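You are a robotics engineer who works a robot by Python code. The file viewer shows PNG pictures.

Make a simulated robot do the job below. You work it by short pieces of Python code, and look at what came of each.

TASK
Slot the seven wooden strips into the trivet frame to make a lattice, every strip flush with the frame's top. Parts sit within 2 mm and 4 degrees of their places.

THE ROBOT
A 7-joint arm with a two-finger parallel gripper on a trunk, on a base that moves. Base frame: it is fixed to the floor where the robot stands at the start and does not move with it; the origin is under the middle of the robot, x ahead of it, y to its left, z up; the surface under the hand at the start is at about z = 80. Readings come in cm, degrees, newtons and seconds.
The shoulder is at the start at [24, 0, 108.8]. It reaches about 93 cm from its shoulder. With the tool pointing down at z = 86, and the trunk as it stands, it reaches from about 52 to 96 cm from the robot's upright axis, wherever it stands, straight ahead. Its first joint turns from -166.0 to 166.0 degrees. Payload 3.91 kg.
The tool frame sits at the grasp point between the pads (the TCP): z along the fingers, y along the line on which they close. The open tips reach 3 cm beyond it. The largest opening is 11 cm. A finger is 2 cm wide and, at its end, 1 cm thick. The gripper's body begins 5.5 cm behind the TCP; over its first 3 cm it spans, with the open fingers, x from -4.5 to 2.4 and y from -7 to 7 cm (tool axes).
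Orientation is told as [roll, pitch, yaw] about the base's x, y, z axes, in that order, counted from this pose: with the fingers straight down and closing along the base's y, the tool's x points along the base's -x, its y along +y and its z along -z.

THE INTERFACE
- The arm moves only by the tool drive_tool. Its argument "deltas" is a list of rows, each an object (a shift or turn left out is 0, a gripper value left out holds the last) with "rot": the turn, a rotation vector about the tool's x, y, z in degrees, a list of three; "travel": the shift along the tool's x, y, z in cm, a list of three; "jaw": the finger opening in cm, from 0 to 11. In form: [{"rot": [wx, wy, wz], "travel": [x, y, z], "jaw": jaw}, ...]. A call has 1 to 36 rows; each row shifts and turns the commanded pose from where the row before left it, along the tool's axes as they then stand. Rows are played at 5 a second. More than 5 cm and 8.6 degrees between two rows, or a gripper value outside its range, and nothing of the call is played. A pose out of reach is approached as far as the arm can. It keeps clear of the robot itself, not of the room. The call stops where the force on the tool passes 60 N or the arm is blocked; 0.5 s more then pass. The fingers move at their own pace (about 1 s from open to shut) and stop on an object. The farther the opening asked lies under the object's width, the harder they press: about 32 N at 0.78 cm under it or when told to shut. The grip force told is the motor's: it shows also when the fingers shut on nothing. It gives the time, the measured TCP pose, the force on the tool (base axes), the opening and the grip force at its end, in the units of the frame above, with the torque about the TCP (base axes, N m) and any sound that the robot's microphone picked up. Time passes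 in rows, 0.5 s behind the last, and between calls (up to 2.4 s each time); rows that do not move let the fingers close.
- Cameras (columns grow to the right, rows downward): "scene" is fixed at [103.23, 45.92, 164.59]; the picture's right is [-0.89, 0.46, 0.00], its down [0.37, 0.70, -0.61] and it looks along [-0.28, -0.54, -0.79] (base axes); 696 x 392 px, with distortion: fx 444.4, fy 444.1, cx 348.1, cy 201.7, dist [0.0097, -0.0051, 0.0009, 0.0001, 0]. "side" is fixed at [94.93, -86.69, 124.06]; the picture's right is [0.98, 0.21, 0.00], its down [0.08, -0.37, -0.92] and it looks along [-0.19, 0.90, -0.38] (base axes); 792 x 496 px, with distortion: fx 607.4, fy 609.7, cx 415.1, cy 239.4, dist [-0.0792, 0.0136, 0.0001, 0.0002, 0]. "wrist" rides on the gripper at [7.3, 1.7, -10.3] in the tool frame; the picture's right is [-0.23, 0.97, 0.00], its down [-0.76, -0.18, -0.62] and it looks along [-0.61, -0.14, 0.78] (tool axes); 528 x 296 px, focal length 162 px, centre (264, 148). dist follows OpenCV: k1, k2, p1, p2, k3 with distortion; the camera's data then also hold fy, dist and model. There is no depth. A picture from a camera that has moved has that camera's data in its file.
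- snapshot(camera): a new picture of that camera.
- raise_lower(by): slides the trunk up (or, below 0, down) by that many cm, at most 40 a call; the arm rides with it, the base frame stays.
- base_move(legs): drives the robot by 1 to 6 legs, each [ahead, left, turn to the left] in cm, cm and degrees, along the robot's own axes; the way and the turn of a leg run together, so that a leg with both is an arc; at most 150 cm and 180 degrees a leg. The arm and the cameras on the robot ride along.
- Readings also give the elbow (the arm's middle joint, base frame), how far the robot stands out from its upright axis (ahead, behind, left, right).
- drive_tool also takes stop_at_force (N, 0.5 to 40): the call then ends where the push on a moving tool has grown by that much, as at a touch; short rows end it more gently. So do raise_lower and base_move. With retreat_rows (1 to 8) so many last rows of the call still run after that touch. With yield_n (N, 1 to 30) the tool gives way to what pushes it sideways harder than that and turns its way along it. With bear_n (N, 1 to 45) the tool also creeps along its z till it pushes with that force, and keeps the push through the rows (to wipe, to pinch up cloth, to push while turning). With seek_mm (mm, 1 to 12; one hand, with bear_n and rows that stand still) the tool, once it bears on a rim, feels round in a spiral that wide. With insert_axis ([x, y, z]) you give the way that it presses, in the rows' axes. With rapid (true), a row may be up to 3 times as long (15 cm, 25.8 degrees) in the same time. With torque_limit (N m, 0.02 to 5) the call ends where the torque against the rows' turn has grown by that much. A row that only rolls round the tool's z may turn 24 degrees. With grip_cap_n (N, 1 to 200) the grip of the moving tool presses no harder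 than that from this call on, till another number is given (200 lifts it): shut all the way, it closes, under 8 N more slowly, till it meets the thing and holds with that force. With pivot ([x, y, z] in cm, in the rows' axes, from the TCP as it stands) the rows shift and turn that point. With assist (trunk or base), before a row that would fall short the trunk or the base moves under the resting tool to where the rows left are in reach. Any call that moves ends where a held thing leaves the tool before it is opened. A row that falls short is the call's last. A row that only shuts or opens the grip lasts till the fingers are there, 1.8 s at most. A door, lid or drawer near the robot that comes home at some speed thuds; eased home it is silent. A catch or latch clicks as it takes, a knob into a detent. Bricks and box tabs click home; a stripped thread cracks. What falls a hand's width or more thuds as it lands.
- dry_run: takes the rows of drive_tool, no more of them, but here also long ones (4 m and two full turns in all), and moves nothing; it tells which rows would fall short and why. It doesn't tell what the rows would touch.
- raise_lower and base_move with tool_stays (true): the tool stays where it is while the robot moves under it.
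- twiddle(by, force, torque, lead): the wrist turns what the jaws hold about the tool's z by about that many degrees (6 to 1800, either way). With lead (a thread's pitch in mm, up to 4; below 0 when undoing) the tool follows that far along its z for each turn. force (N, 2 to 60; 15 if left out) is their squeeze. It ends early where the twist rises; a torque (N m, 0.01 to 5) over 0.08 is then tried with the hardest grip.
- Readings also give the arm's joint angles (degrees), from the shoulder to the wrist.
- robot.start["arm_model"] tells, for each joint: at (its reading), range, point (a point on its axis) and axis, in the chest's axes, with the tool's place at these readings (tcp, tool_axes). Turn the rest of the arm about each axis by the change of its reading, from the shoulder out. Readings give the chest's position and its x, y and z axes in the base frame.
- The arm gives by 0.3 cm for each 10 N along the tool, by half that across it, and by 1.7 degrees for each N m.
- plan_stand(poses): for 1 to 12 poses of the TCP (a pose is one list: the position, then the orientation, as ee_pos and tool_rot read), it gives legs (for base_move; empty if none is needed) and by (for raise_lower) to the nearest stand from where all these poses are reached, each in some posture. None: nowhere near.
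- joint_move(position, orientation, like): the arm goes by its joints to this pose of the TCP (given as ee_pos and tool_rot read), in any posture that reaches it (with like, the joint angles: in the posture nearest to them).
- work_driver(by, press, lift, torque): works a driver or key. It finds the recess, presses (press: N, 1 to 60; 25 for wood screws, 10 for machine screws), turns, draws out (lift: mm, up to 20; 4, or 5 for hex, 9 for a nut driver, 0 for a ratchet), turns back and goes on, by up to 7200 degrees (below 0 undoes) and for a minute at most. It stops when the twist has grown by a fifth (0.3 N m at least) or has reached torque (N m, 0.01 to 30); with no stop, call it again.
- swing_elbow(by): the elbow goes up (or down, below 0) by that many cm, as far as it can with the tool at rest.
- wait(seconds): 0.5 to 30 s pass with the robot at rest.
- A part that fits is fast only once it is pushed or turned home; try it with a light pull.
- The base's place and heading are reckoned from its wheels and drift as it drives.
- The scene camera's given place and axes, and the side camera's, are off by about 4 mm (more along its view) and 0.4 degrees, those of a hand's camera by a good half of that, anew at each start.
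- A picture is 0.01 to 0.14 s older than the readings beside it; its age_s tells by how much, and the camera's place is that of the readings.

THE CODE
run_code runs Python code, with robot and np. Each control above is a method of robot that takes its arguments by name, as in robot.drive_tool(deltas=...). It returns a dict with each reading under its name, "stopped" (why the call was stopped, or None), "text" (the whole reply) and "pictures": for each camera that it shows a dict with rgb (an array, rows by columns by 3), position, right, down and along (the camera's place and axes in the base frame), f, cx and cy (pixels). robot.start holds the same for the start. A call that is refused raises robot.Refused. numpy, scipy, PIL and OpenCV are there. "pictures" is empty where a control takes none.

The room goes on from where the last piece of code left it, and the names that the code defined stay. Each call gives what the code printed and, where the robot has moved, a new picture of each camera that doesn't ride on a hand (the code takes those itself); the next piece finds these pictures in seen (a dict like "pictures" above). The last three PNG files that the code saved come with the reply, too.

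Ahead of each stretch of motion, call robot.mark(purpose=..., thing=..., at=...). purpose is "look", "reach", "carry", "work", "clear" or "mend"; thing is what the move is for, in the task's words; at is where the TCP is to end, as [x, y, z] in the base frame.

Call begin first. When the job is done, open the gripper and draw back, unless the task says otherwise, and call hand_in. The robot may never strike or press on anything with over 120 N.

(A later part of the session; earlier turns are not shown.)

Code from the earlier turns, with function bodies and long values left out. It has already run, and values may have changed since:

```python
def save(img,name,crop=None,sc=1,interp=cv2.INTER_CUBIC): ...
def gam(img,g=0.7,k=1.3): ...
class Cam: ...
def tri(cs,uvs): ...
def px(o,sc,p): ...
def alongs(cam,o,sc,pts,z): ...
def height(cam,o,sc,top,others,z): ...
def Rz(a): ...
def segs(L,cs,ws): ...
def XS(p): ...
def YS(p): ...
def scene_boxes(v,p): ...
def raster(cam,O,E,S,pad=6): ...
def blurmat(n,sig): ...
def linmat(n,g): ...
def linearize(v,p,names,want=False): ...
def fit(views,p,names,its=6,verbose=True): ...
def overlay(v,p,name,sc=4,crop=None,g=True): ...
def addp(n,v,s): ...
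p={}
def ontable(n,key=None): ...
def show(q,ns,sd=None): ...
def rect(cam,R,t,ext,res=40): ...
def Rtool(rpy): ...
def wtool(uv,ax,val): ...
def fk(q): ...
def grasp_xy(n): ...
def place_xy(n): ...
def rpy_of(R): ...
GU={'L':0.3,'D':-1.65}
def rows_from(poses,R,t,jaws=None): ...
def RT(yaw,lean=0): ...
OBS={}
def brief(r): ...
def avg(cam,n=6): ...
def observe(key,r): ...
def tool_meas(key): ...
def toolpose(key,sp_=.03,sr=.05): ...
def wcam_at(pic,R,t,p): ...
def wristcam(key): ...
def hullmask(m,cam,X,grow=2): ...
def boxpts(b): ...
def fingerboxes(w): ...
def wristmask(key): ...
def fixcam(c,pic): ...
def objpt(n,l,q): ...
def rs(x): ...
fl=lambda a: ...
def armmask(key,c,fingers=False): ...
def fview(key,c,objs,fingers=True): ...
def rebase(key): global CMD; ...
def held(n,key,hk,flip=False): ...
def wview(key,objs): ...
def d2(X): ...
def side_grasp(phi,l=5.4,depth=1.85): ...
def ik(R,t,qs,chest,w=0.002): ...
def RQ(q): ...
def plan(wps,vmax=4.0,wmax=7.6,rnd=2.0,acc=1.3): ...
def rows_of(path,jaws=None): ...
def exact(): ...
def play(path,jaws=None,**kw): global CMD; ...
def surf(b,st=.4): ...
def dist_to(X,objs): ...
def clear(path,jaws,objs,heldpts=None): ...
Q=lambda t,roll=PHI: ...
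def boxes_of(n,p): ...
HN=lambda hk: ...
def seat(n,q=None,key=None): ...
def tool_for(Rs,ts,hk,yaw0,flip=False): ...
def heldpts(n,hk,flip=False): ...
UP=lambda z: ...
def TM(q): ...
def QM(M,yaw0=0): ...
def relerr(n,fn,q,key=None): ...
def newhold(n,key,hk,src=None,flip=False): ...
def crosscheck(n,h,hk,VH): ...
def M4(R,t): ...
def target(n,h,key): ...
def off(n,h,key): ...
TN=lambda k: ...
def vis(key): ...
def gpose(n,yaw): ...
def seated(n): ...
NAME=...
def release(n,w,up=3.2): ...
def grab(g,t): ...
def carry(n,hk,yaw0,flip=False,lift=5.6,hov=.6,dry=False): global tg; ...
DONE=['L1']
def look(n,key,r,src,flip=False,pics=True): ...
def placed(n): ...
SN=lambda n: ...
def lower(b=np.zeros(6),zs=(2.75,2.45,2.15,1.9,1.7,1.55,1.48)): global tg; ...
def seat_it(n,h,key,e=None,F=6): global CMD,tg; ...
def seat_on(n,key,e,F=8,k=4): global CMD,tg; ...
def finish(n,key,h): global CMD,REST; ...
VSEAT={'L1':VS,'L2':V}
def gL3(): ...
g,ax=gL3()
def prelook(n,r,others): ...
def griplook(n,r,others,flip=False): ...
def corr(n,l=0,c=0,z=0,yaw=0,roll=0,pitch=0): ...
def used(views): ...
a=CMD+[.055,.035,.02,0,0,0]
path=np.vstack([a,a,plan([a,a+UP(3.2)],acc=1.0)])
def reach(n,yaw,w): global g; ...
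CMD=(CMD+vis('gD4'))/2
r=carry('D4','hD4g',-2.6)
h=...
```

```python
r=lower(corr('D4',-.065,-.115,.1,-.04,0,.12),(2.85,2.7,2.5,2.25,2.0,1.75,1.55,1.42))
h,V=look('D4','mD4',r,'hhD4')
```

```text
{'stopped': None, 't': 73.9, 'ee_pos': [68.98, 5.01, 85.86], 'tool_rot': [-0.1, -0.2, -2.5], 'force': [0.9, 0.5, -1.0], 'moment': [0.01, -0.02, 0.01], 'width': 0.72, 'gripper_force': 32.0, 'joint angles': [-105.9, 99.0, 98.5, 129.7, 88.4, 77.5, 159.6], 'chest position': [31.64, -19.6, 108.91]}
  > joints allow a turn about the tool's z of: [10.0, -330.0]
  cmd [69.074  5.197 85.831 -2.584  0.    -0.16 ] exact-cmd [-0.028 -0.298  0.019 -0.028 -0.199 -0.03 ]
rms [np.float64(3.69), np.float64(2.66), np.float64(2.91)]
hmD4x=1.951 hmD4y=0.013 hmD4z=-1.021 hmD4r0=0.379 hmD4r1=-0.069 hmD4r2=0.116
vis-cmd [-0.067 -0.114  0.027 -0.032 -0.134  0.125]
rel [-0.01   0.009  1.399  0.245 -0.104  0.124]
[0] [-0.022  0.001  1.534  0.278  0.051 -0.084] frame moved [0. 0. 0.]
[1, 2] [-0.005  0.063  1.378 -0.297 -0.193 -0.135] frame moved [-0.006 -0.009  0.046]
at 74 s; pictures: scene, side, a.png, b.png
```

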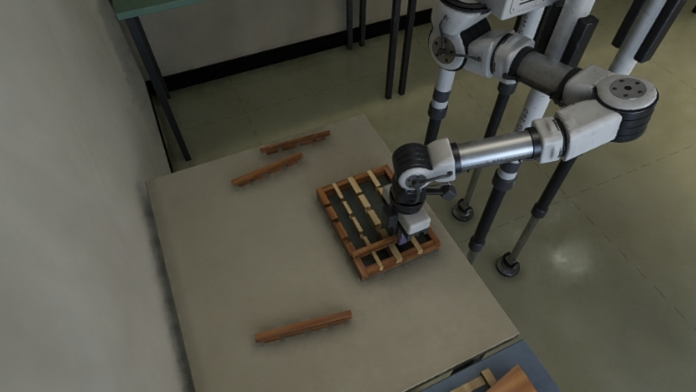

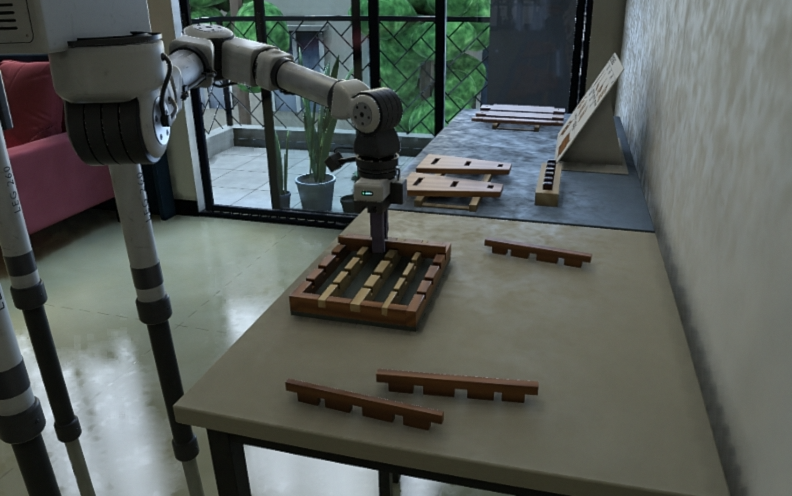

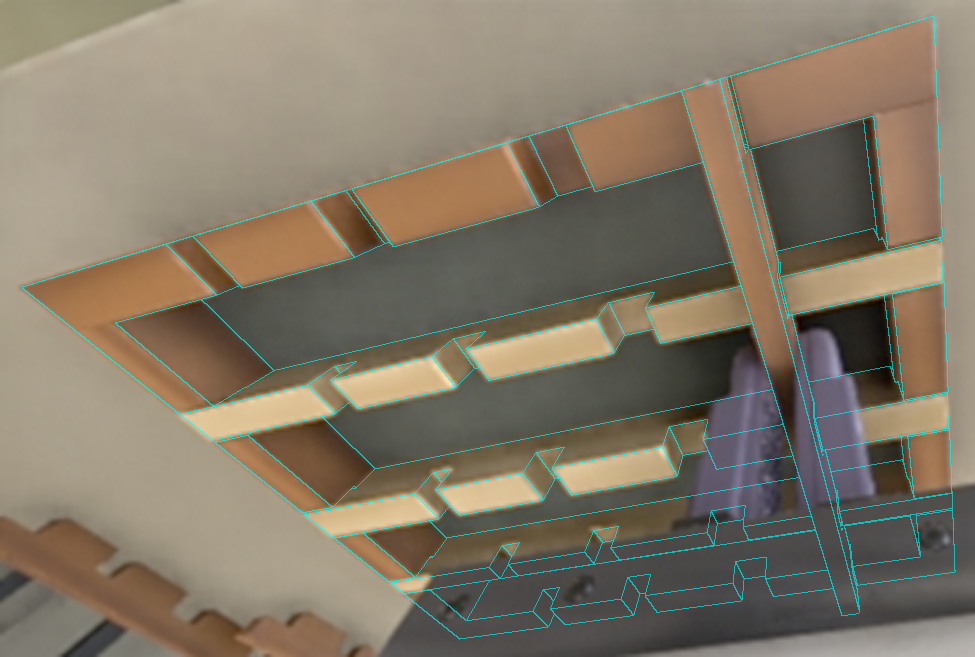

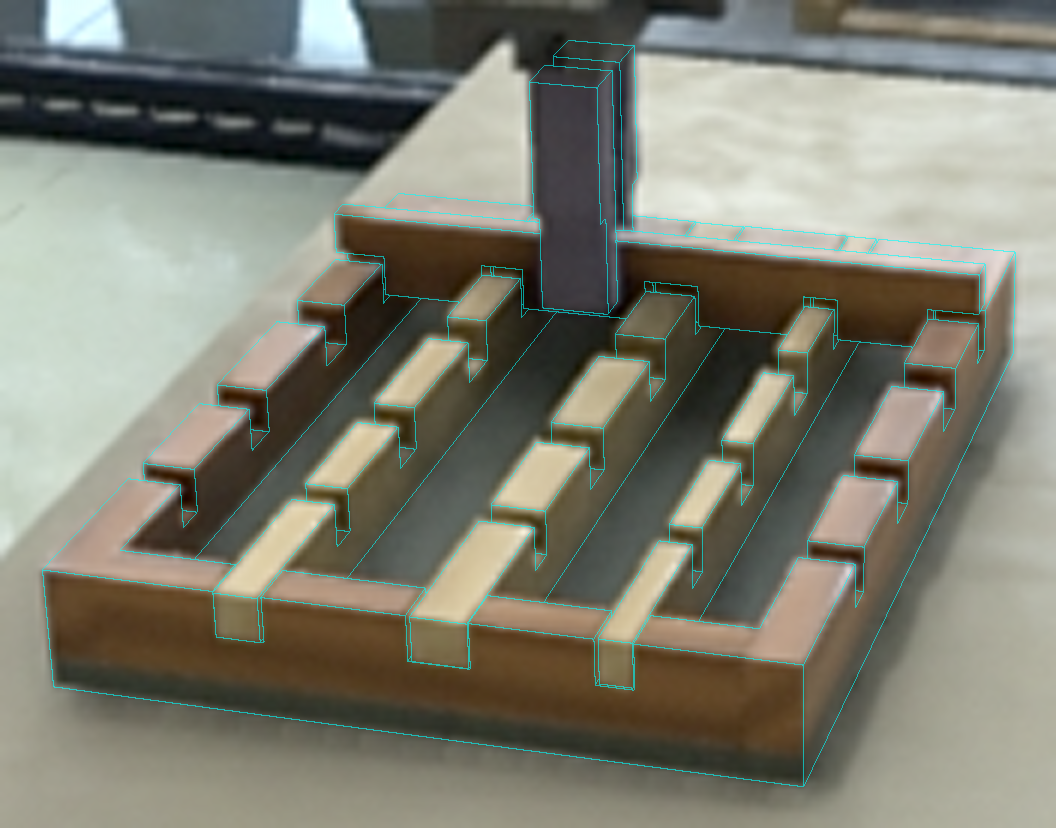

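```python
r=seat_it('D4',h,'mD4',np.array([-.01,.03,1.4,0,0,0.]),F=8)
h,V=look('D4','sD4',r,'hmD4')
save(gam(OBS['sD4']['side']['rgb']),'c.png',(280,200,460,340),8)
```

```text
{'stopped': "stopped in row 10: the force on the tool changed by as much as was asked; the commanded pose now lies on the row's line, as far along as the tool got", 't': 76.6, 'ee_pos': [68.92, 4.95, 84.36], 'tool_rot': [-0.1, -0.1, -2.5], 'force': [0.1, -0.1, 0.2], 'moment': [0.02, 0.04, -0.03], 'width': 0.72, 'gripper_force': 32.0, 'joint angles': [-105.5, 98.2, 100.5, 129.5, 90.3, 76.6, 159.2], 'chest position': [31.63, -19.61, 108.9]}
  > joints allow a turn about the tool's z of: [10.0, -330.0]
  > stopped in row 10: the force on the tool changed by as much as was asked; the commanded pose now lies on the row's line, as far along as the tool got
  cmd [69.015  5.053 84.038 -2.616 -0.134 -0.035] exact-cmd [-0.091 -0.059  0.492 -0.028  0.091 -0.032]
rms [np.float64(3.87), np.float64(2.51), np.float64(3.05)]
hsD4x=1.973 hsD4y=0.022 hsD4z=-1.022 hsD4r0=0.043 hsD4r1=-0.196 hsD4r2=0.147
vis-cmd [ 0.078  0.048 -0.034 -0.024 -0.122  0.131]
rel [ 0.007 -0.026  0.033 -0.121 -0.132  0.103]
[0] [-0.011 -0.03   0.156 -0.134  0.068 -0.12 ] frame moved [0. 0. 0.]
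[1, 2] [ 0.031 -0.025  0.03   0.009 -0.14   0.077] frame moved [-0.     0.006  0.02 ]
at 77 s; pictures: scene, side, a.png, b.png, c.png
```

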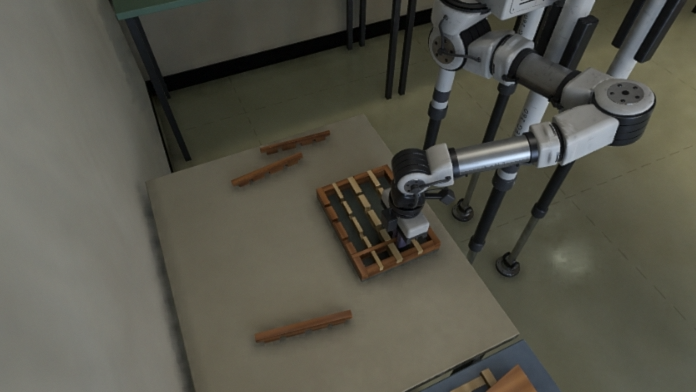

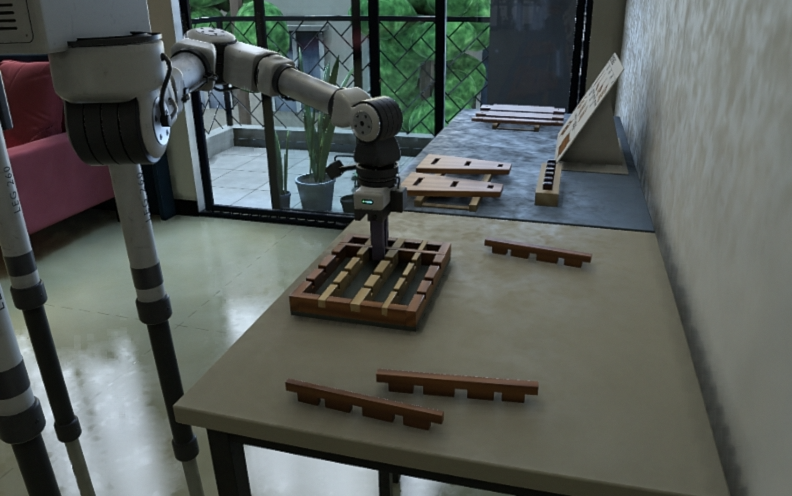

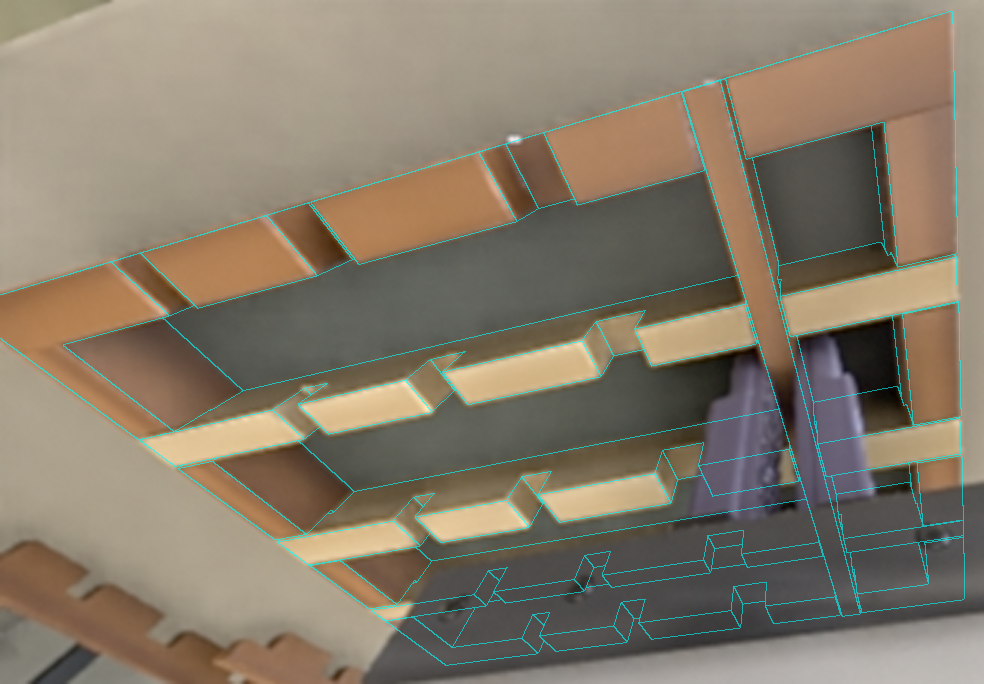

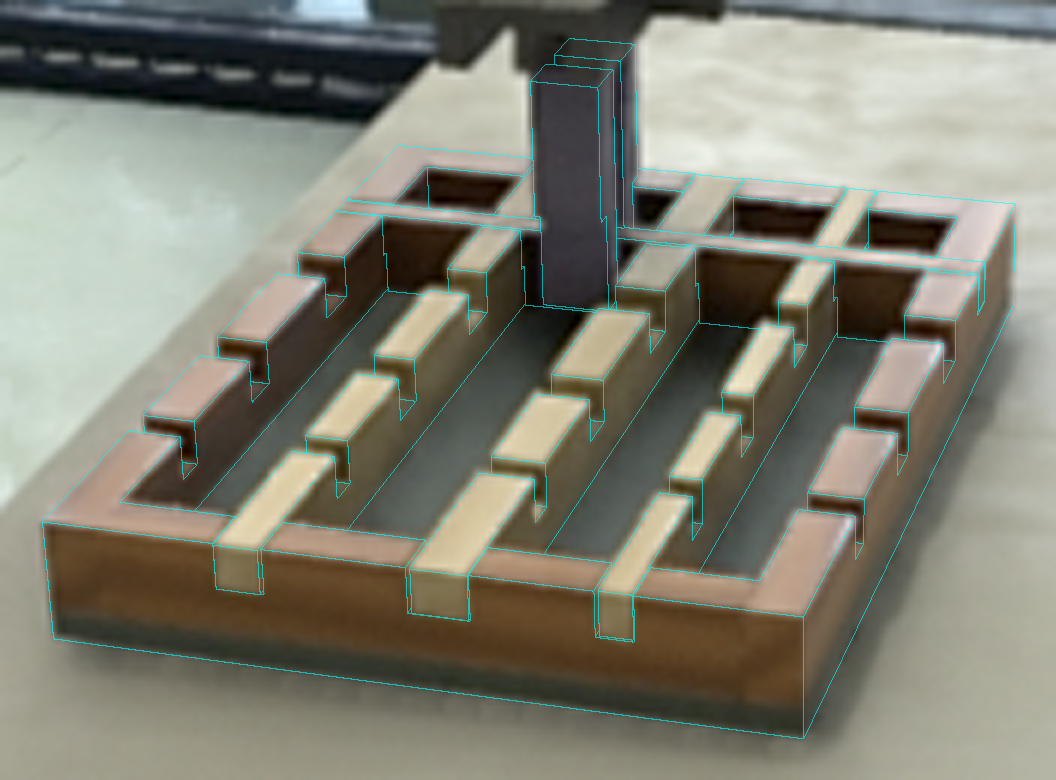

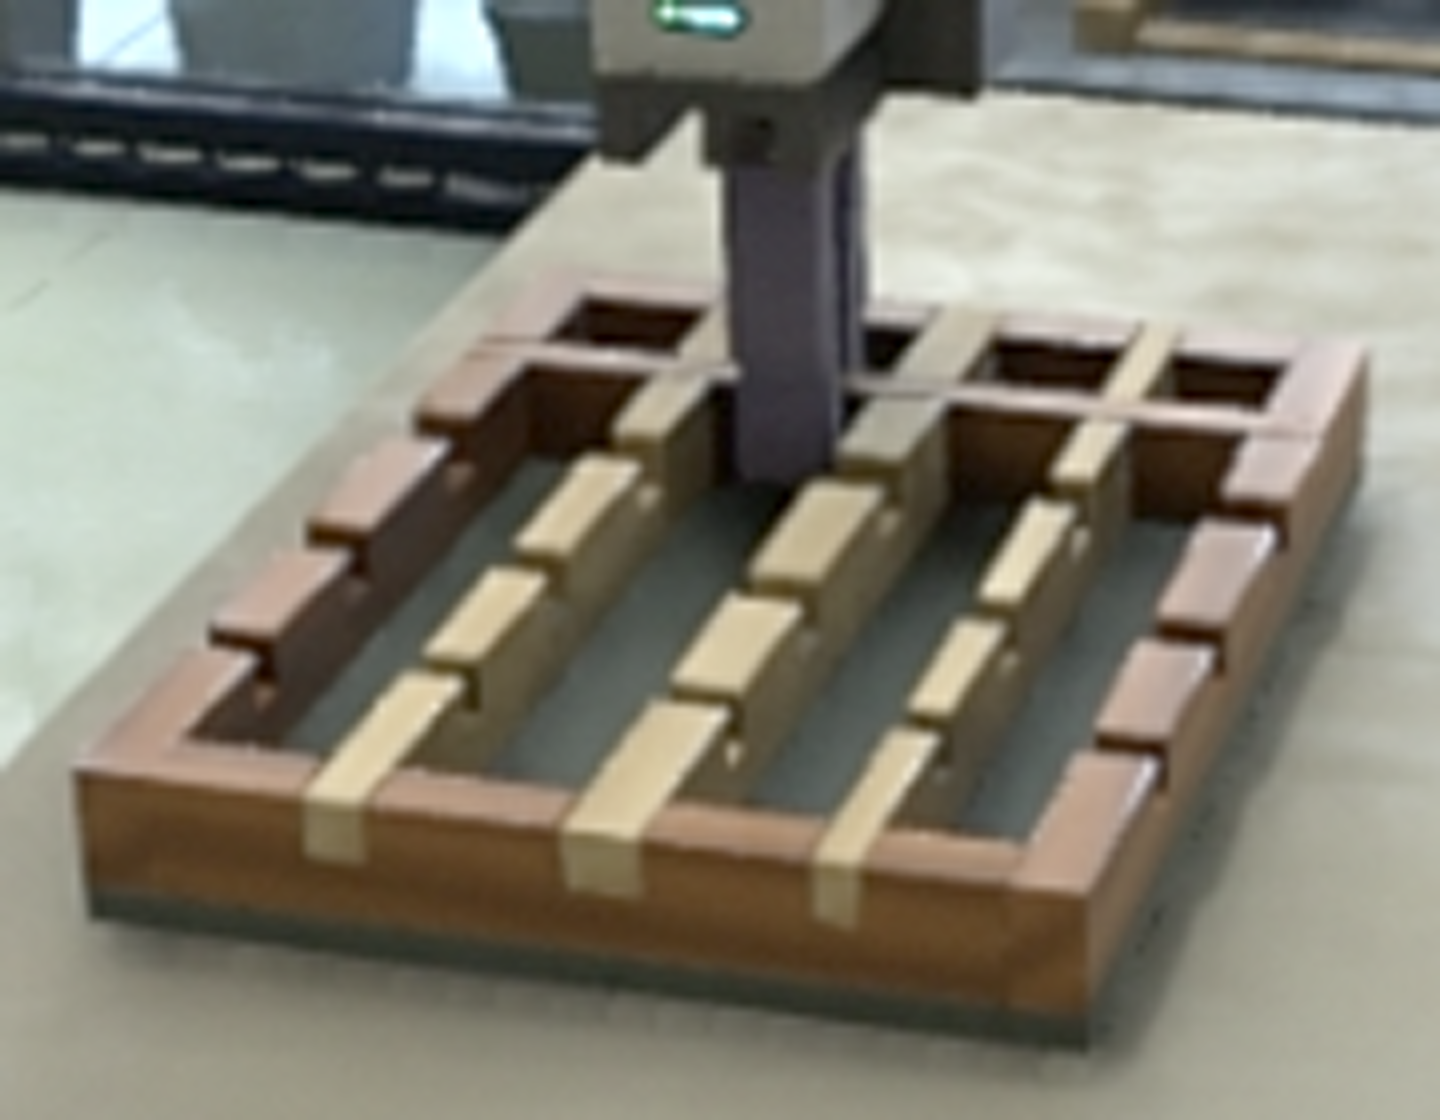

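```python
VSEAT['D4']=V; finish('D4','sD4',h); GU['D']=-1.9
r=release('D4',2.2)
if not r['stopped']:
    r=reach('D2',p['D2a'],3.1)
    VP=prelook('D2',r,[ontable('D1'),ontable('F')]+[placed(m) for m in DONE])
```

```text
{'stopped': None, 't': 78.4, 'ee_pos': [69.18, 5.02, 87.57], 'tool_rot': [0.0, -0.2, -2.5], 'force': [-0.1, 0.4, 0.3], 'moment': [-0.01, 0.01, 0.01], 'width': 2.22, 'gripper_force': 0.1, 'joint angles': [-106.3, 100.5, 96.1, 129.8, 85.8, 78.5, 160.0], 'chest position': [31.64, -19.6, 108.91]}
  > joints allow a turn about the tool's z of: [10.0, -260.0]
  cmd [69.002  5.042 87.696 -2.669 -0.165  0.064] exact-cmd [ 0.027  0.05  -0.159  0.056  0.087 -0.098]
14 every row is in reach
{'stopped': None, 't': 81.6, 'ee_pos': [84.94, -28.08, 86.76], 'tool_rot': [0.4, -0.2, 4.0], 'force': [0.7, -0.3, 0.0], 'moment': [-0.01, -0.01, 0.04], 'width': 3.1, 'gripper_force': 0.0, 'joint angles': [-45.7, 100.2, 98.9, 115.8, 84.9, 78.0, 107.2], 'chest position': [31.64, -19.6, 108.91]}
  > joints allow a turn about the tool's z of: [60.0, -280.0]
  cmd [ 84.931 -28.128  86.774   3.584   0.      0.   ] exact-cmd [ 0.097 -0.026 -0.025  0.397  0.435 -0.17 ]
vis-cmd [ 0.103  0.095 -0.011  0.429  0.632 -0.299] [np.float64(2.41), np.float64(1.66), np.float64(2.26)]
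strip refit [-0.003 -0.004 -0.065]
at 82 s; pictures: scene, side, a.png, b.png
```

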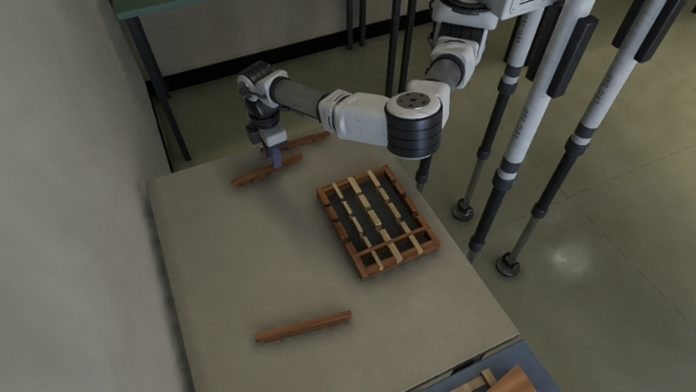

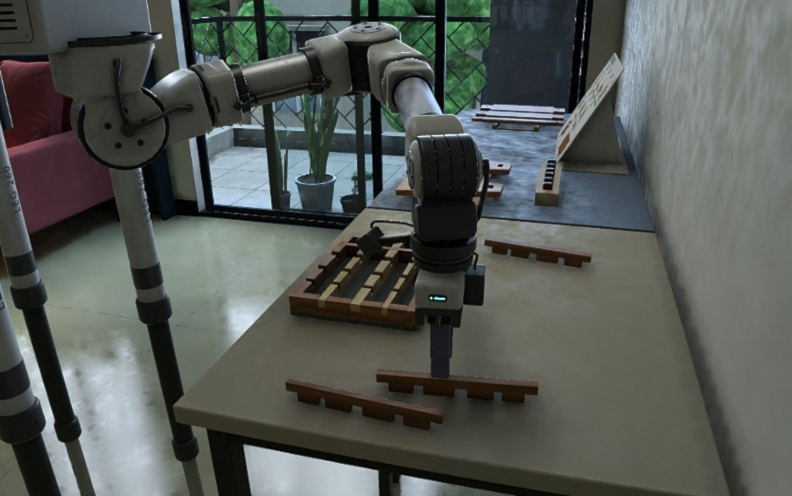

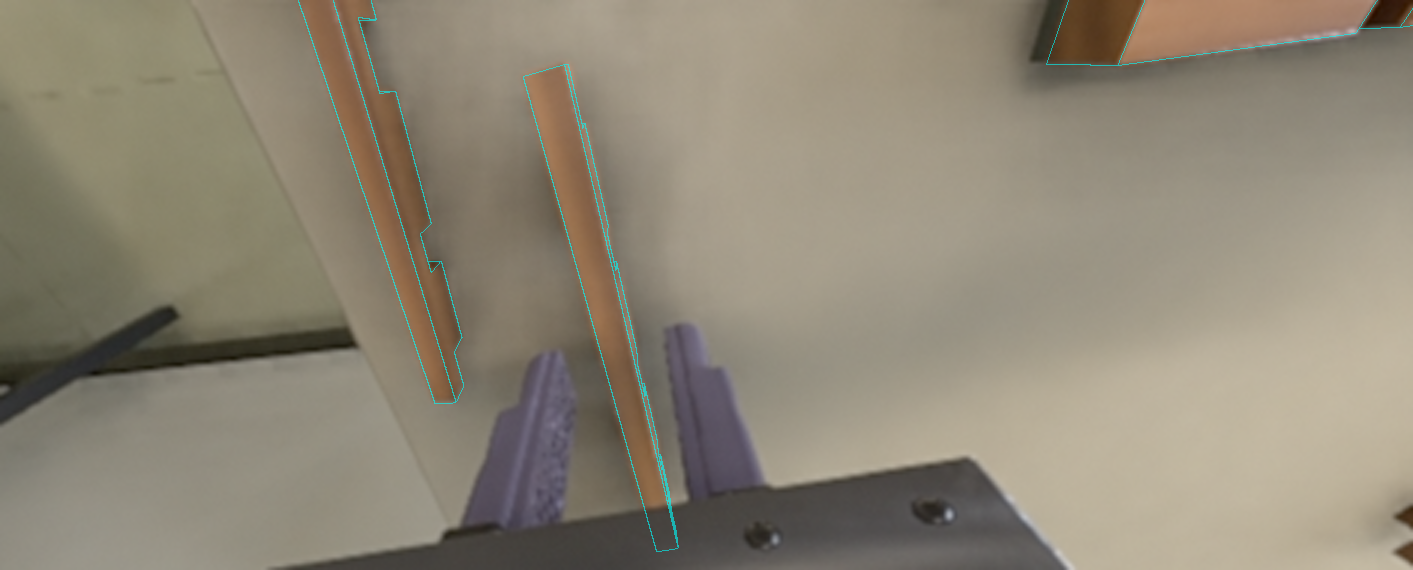

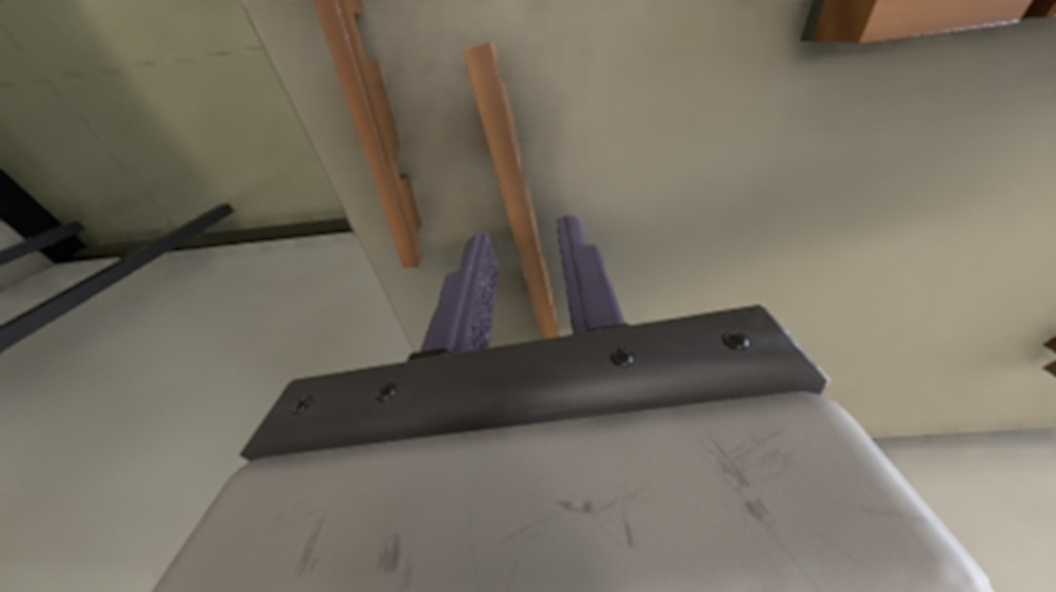

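```python
def pick_and_carry(n,t,yaw0,others,flip=False):
    global CMD,r,h,V
    CMD=CMD*.6+vis('pre'+n)*.4
    r=grab(g,t); assert not r['stopped'] and abs(r['width']-t+.08)<.1
    griplook(n,r,others,flip); v=vis('g'+n); hk='h'+n+'g'
    assert abs(p[hk+'x']+GU['D'])<.35
    CMD=(CMD+v)/2; p[hk+'r1']=v[5]*(1 if flip else -1); p[hk+'z']=p['z0']+p['H']-v[2]+.04
    r=carry(n,hk,yaw0,flip)
    if not r['stopped']:
        h,V=look(n,'h'+n,r,hk,flip); overlay(V[1],p,'c.png',6)
pick_and_carry('D2',1.1,-2.6,[ontable('D1'),ontable('F')])
```

```text
{'stopped': None, 't': 83.7, 'ee_pos': [84.93, -28.27, 83.48], 'tool_rot': [0.0, 0.0, 3.5], 'force': [-0.3, 0.1, -0.9], 'moment': [0.0, -0.02, -0.01], 'width': 1.01, 'gripper_force': 32.2, 'joint angles': [-45.0, 97.6, 102.4, 115.1, 88.2, 75.6, 107.5], 'chest position': [31.64, -19.6, 108.91]}
  > mean force: [0.24, 0.06, 0.33]
  > joints allow a turn about the tool's z of: [60.0, -280.0]
  cmd [ 84.931 -28.128  83.574   3.584   0.      0.   ] exact-cmd [ 0.119 -0.086 -0.084 -0.184 -0.02   0.003]
hD2gx=1.685 hD2gy=0.026 hD2gz=-1.044 hD2gr0=-0.253 hD2gr1=-0.008 hD2gr2=-0.020
vis-cmd [ 0.211  0.035 -0.108 -0.141 -0.063 -0.002] [np.float64(2.54), np.float64(1.64), np.float64(2.09)]
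14 every row is in reach
{'stopped': None, 't': 87.0, 'ee_pos': [68.78, -4.88, 87.53], 'tool_rot': [-0.2, -0.3, -2.3], 'force': [-0.2, 0.7, -0.3], 'moment': [0.02, 0.04, 0.03], 'width': 1.01, 'gripper_force': 31.7, 'joint angles': [-98.2, 102.1, 96.2, 140.5, 86.9, 76.5, 140.9], 'chest position': [31.64, -19.6, 108.91]}
  > joints allow a turn about the tool's z of: [30.0, -310.0]
  cmd [68.834 -4.741 87.39  -2.624  0.    -0.002] exact-cmd [-0.024 -0.064 -0.022  0.291 -0.252 -0.159]
rms [np.float64(3.57), np.float64(2.65), np.float64(2.98)]
hhD2x=1.687 hhD2y=0.028 hhD2z=-0.983 hhD2r0=0.557 hhD2r1=-0.174 hhD2r2=-0.032
vis-cmd [-0.084 -0.114  0.015  0.362 -0.17  -0.064]
rel [-0.076 -0.082  2.985  0.388 -0.238  0.331]
[0] [-0.08  -0.062  3.241  0.318  1.123  0.167] frame moved [0. 0. 0.]
[1, 2] [-0.095 -0.051  2.961 -0.268 -0.314  0.162] frame moved [0.003 0.017 0.025]
at 87 s; pictures: scene, side, a.png, b.png, c.png
```

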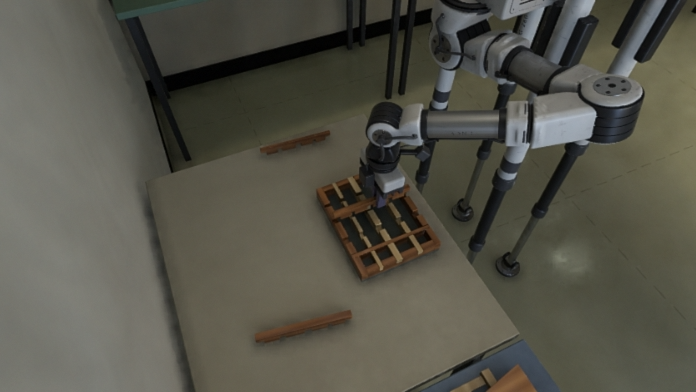

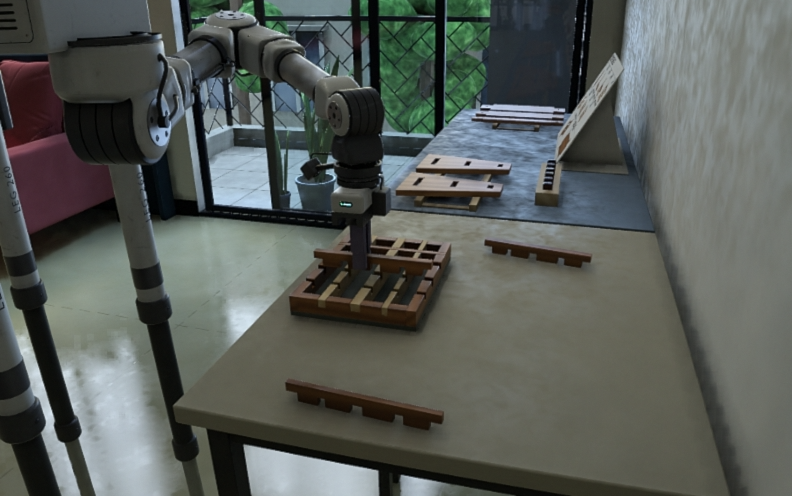

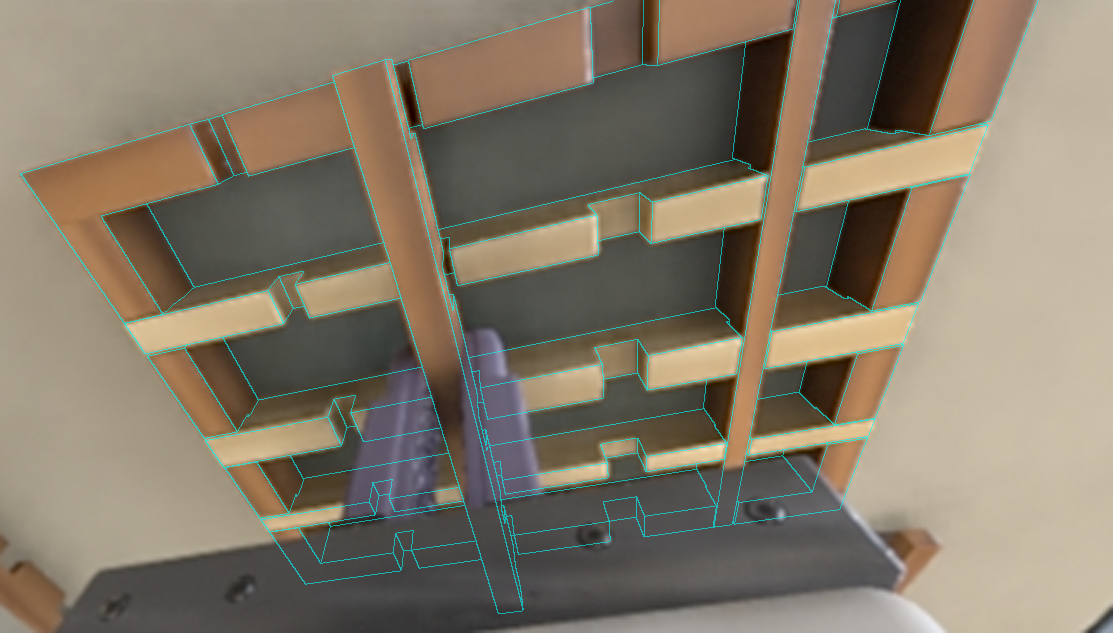

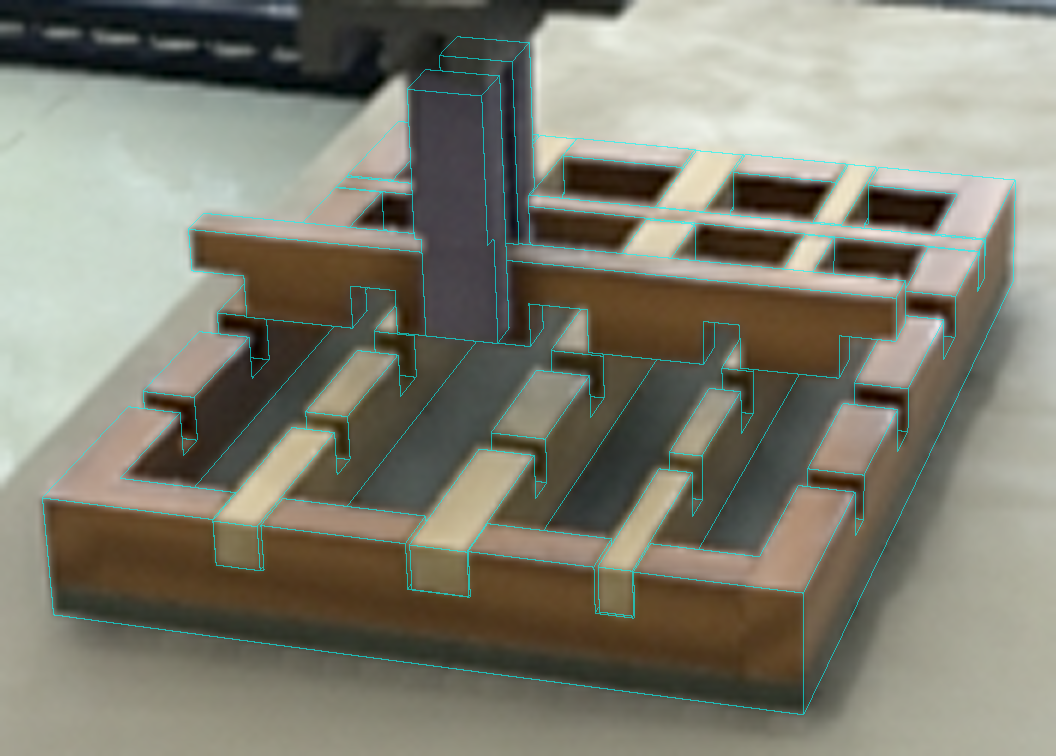

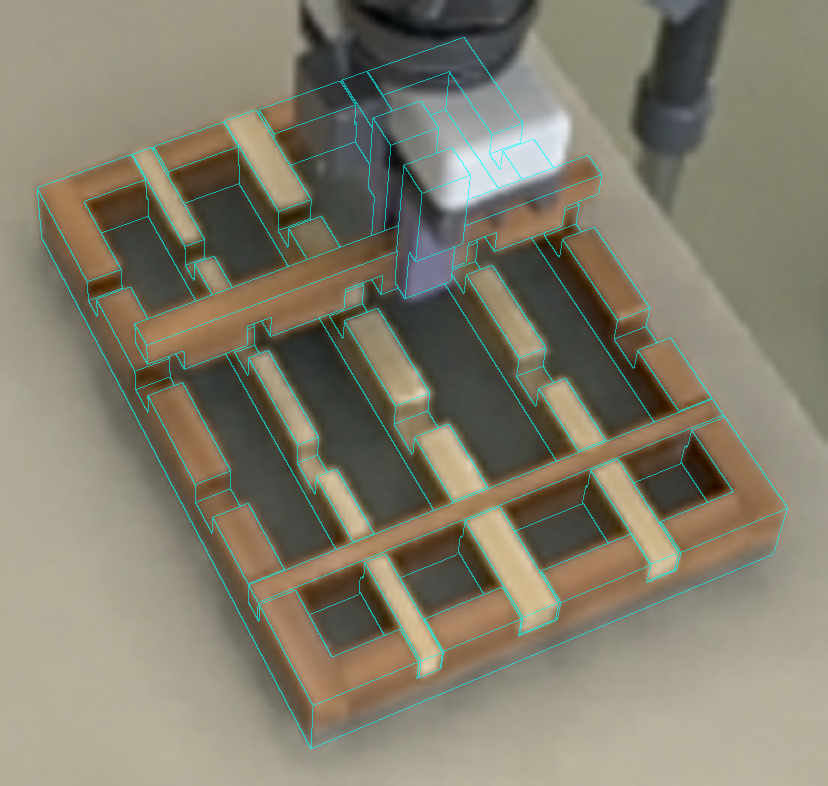

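```python
r=lower(corr('D2',-.065,-.055,.03,.2,-.1,-.15),(2.8,2.6,2.35,2.05,1.75,1.55,1.42))
h,V=look('D2','mD2',r,'hhD2')
```

```text
{'stopped': None, 't': 88.7, 'ee_pos': [68.88, -4.89, 85.73], 'tool_rot': [-0.2, -0.2, -2.6], 'force': [-0.3, -0.1, 0.3], 'moment': [-0.02, -0.01, -0.01], 'width': 1.01, 'gripper_force': 31.9, 'joint angles': [-97.4, 101.0, 99.2, 140.2, 89.8, 75.4, 140.9], 'chest position': [31.64, -19.6, 108.91]}
  > joints allow a turn about the tool's z of: [30.0, -310.0]
  cmd [68.901 -4.689 85.827 -2.824  0.1    0.148] exact-cmd [ 0.045 -0.16   0.028  0.08  -0.418 -0.264]
rms [np.float64(3.74), np.float64(2.81), np.float64(3.21)]
hmD2x=1.675 hmD2y=0.024 hmD2z=-0.969 hmD2r0=0.443 hmD2r1=-0.130 hmD2r2=0.139
vis-cmd [-0.056 -0.102 -0.127  0.063 -0.227 -0.138]
rel [ 0.004 -0.032  1.292  0.316 -0.119  0.003]
[0] [-0.006 -0.031  1.519  0.339  0.463 -0.287] frame moved [0. 0. 0.]
[1, 2] [-0.022  0.024  1.257 -0.408 -0.171 -0.123] frame moved [0.002 0.013 0.026]
at 89 s; pictures: scene, side, a.png, b.png
```

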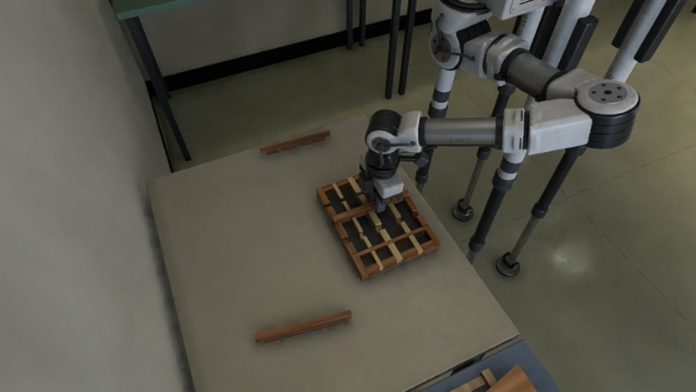

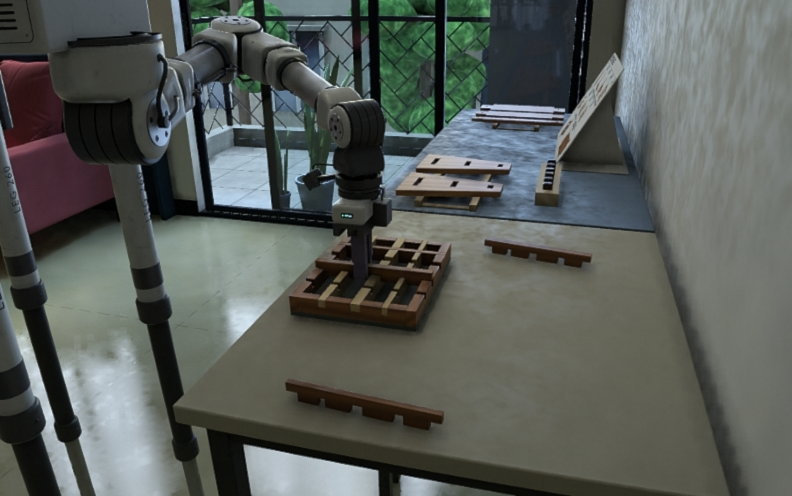

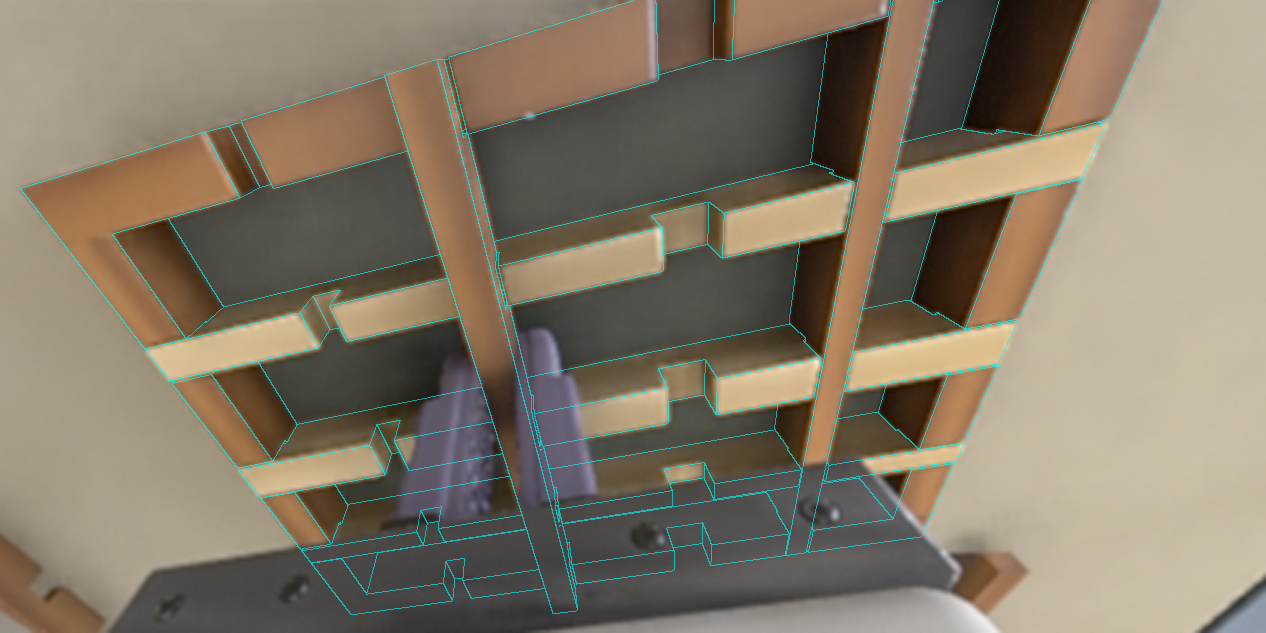

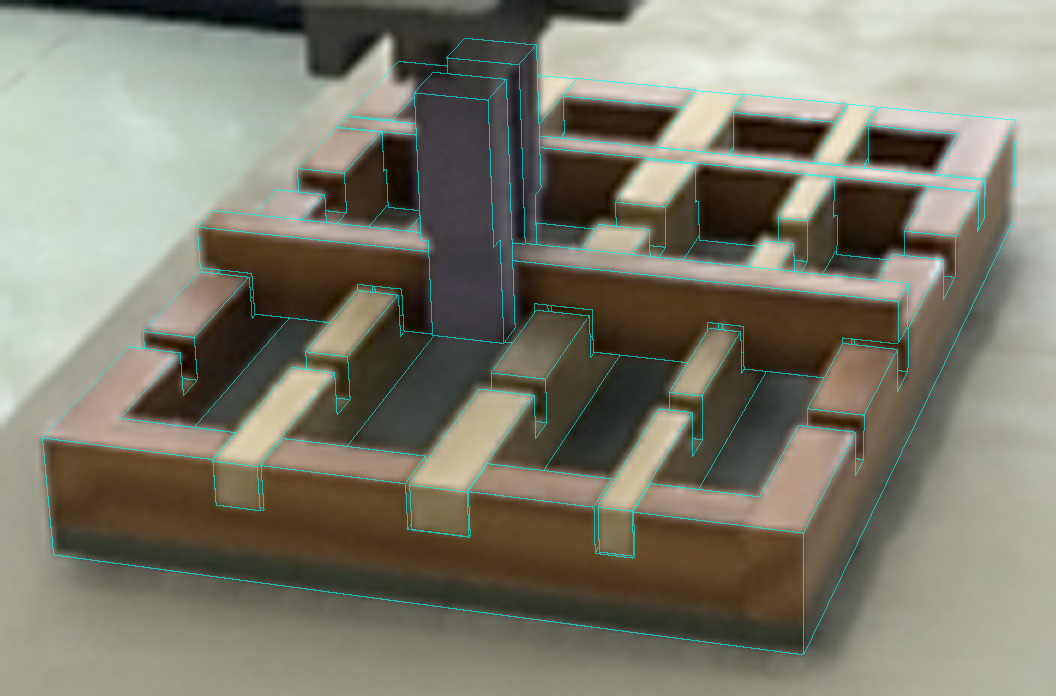

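```python
r=seat_it('D2',h,'mD2',np.array([-.005,-.012,1.29,0,-.05,-.05]),F=8)
h,V=look('D2','sD2',r,'hmD2',pics=False)
save(gam(OBS['sD2']['side']['rgb']),'c.png',(280,200,460,340),7)
```

```text
{'stopped': "stopped in row 10: the force on the tool changed by as much as was asked; the commanded pose now lies on the row's line, as far along as the tool got", 't': 91.3, 'ee_pos': [68.9, -4.79, 84.56], 'tool_rot': [0.0, 0.1, -2.6], 'force': [0.5, 0.1, 0.8], 'moment': [0.01, 0.0, -0.05], 'width': 1.01, 'gripper_force': 31.7, 'joint angles': [-96.6, 100.3, 101.5, 139.9, 92.0, 74.8, 140.2], 'chest position': [31.63, -19.6, 108.9]}
  > joints allow a turn about the tool's z of: [30.0, -310.0]
  > stopped in row 10: the force on the tool changed by as much as was asked; the commanded pose now lies on the row's line, as far along as the tool got
  cmd [68.852 -4.78  83.881 -2.71  -0.127  0.06 ] exact-cmd [ 0.039 -0.054  0.614  0.031  0.056 -0.01 ]
rms [np.float64(3.72), np.float64(2.66), np.float64(3.17)]
hsD2x=1.679 hsD2y=0.019 hsD2z=-0.981 hsD2r0=-0.111 hsD2r1=-0.112 hsD2r2=0.439
vis-cmd [-0.037  0.062 -0.046  0.015  0.117  0.15 ]
rel [ 0.012 -0.013  0.024 -0.064  0.089  0.398]
[0] [ 0.015 -0.022  0.114  0.071  0.85  -0.032] frame moved [0. 0. 0.]
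[1, 2] [-0.     0.035 -0.008 -0.127 -0.093  0.053] frame moved [-0.008  0.017 -0.017]
at 91 s; pictures: scene, side, c.png
```

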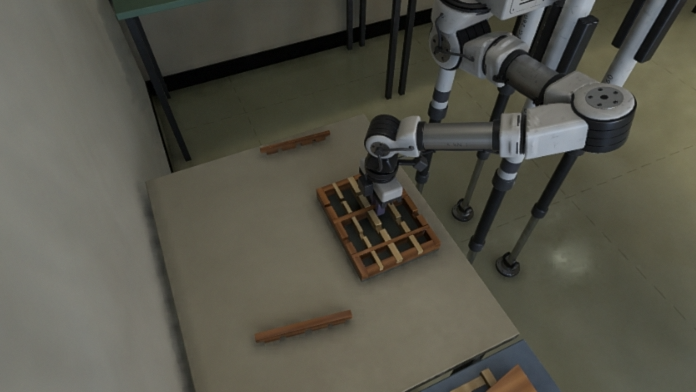

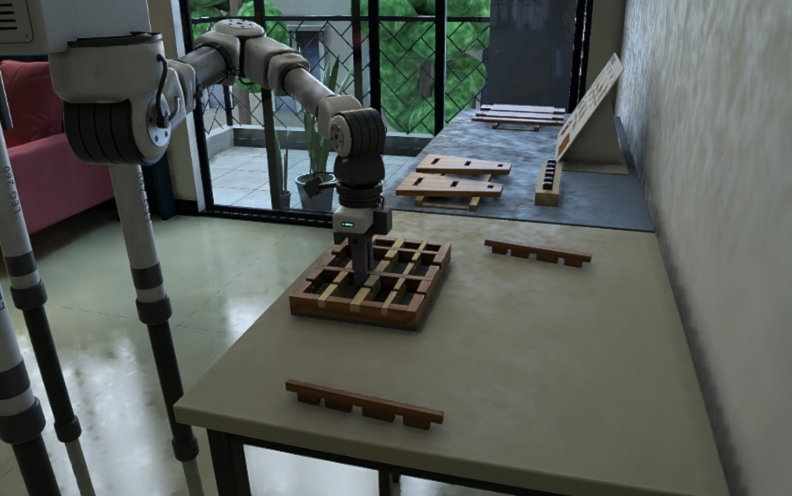

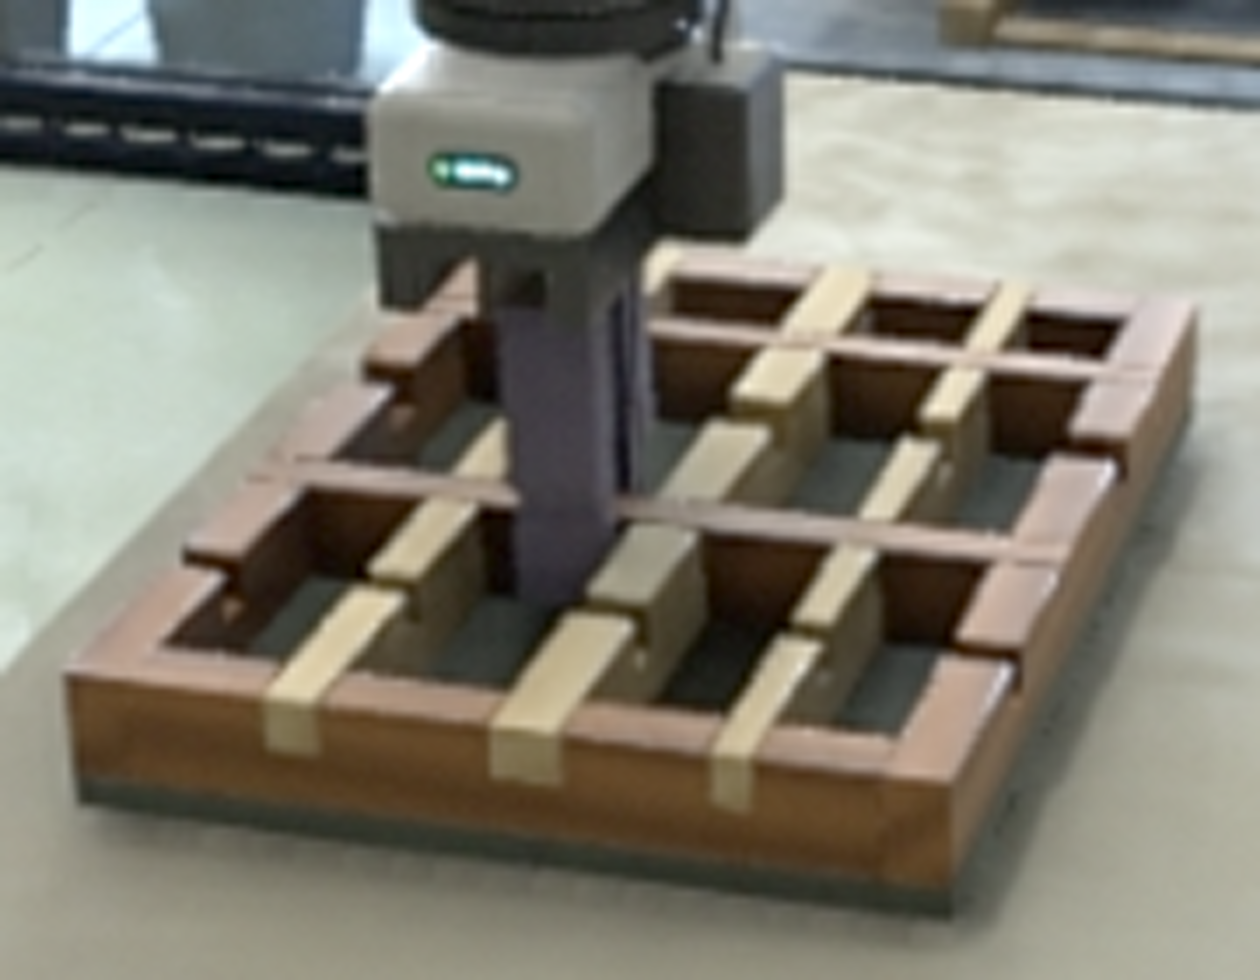

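```python
VSEAT['D2']=V; finish('D2','sD2',h); GU['D']=-1.8
r=release('D2',2.5)
if not r['stopped']:
    r=reach('D1',p['D1a']-180,2.9)
    VP=prelook('D1',r,[ontable('F')]+[placed(m) for m in DONE])
```

```text
{'stopped': None, 't': 93.3, 'ee_pos': [68.91, -4.88, 87.59], 'tool_rot': [0.0, 0.1, -2.6], 'force': [-0.4, 1.2, 0.4], 'moment': [0.0, 0.0, 0.04], 'width': 2.53, 'gripper_force': 0.1, 'joint angles': [-97.9, 102.7, 96.0, 140.2, 86.3, 76.6, 141.5], 'chest position': [31.64, -19.6, 108.91]}
  > joints allow a turn about the tool's z of: [30.0, -260.0]
  cmd [68.854 -4.773 87.649 -2.664  0.046  0.201] exact-cmd [-0.038 -0.031  0.025 -0.109 -0.104 -0.141]
12 every row is in reach
{'stopped': None, 't': 96.1, 'ee_pos': [78.9, -33.93, 86.69], 'tool_rot': [-0.1, -0.1, -6.4], 'force': [0.1, 0.3, 1.3], 'moment': [-0.01, -0.02, 0.01], 'width': 2.9, 'gripper_force': 0.0, 'joint angles': [-40.3, 101.4, 98.8, 124.3, 85.4, 76.3, 103.9], 'chest position': [31.64, -19.6, 108.91]}
  > joints allow a turn about the tool's z of: [60.0, -280.0]
  cmd [ 78.802 -33.789  86.774  -6.741   0.      0.   ] exact-cmd [-0.002 -0.005  0.015  0.255 -0.018 -0.071]
vis-cmd [ 0.11   0.073 -0.042  0.12  -0.098 -0.225] [np.float64(1.8), np.float64(2.18), np.float64(1.97)]
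strip refit [-0.012  0.004 -0.088]
at 96 s; pictures: scene, side, a.png, b.png
```

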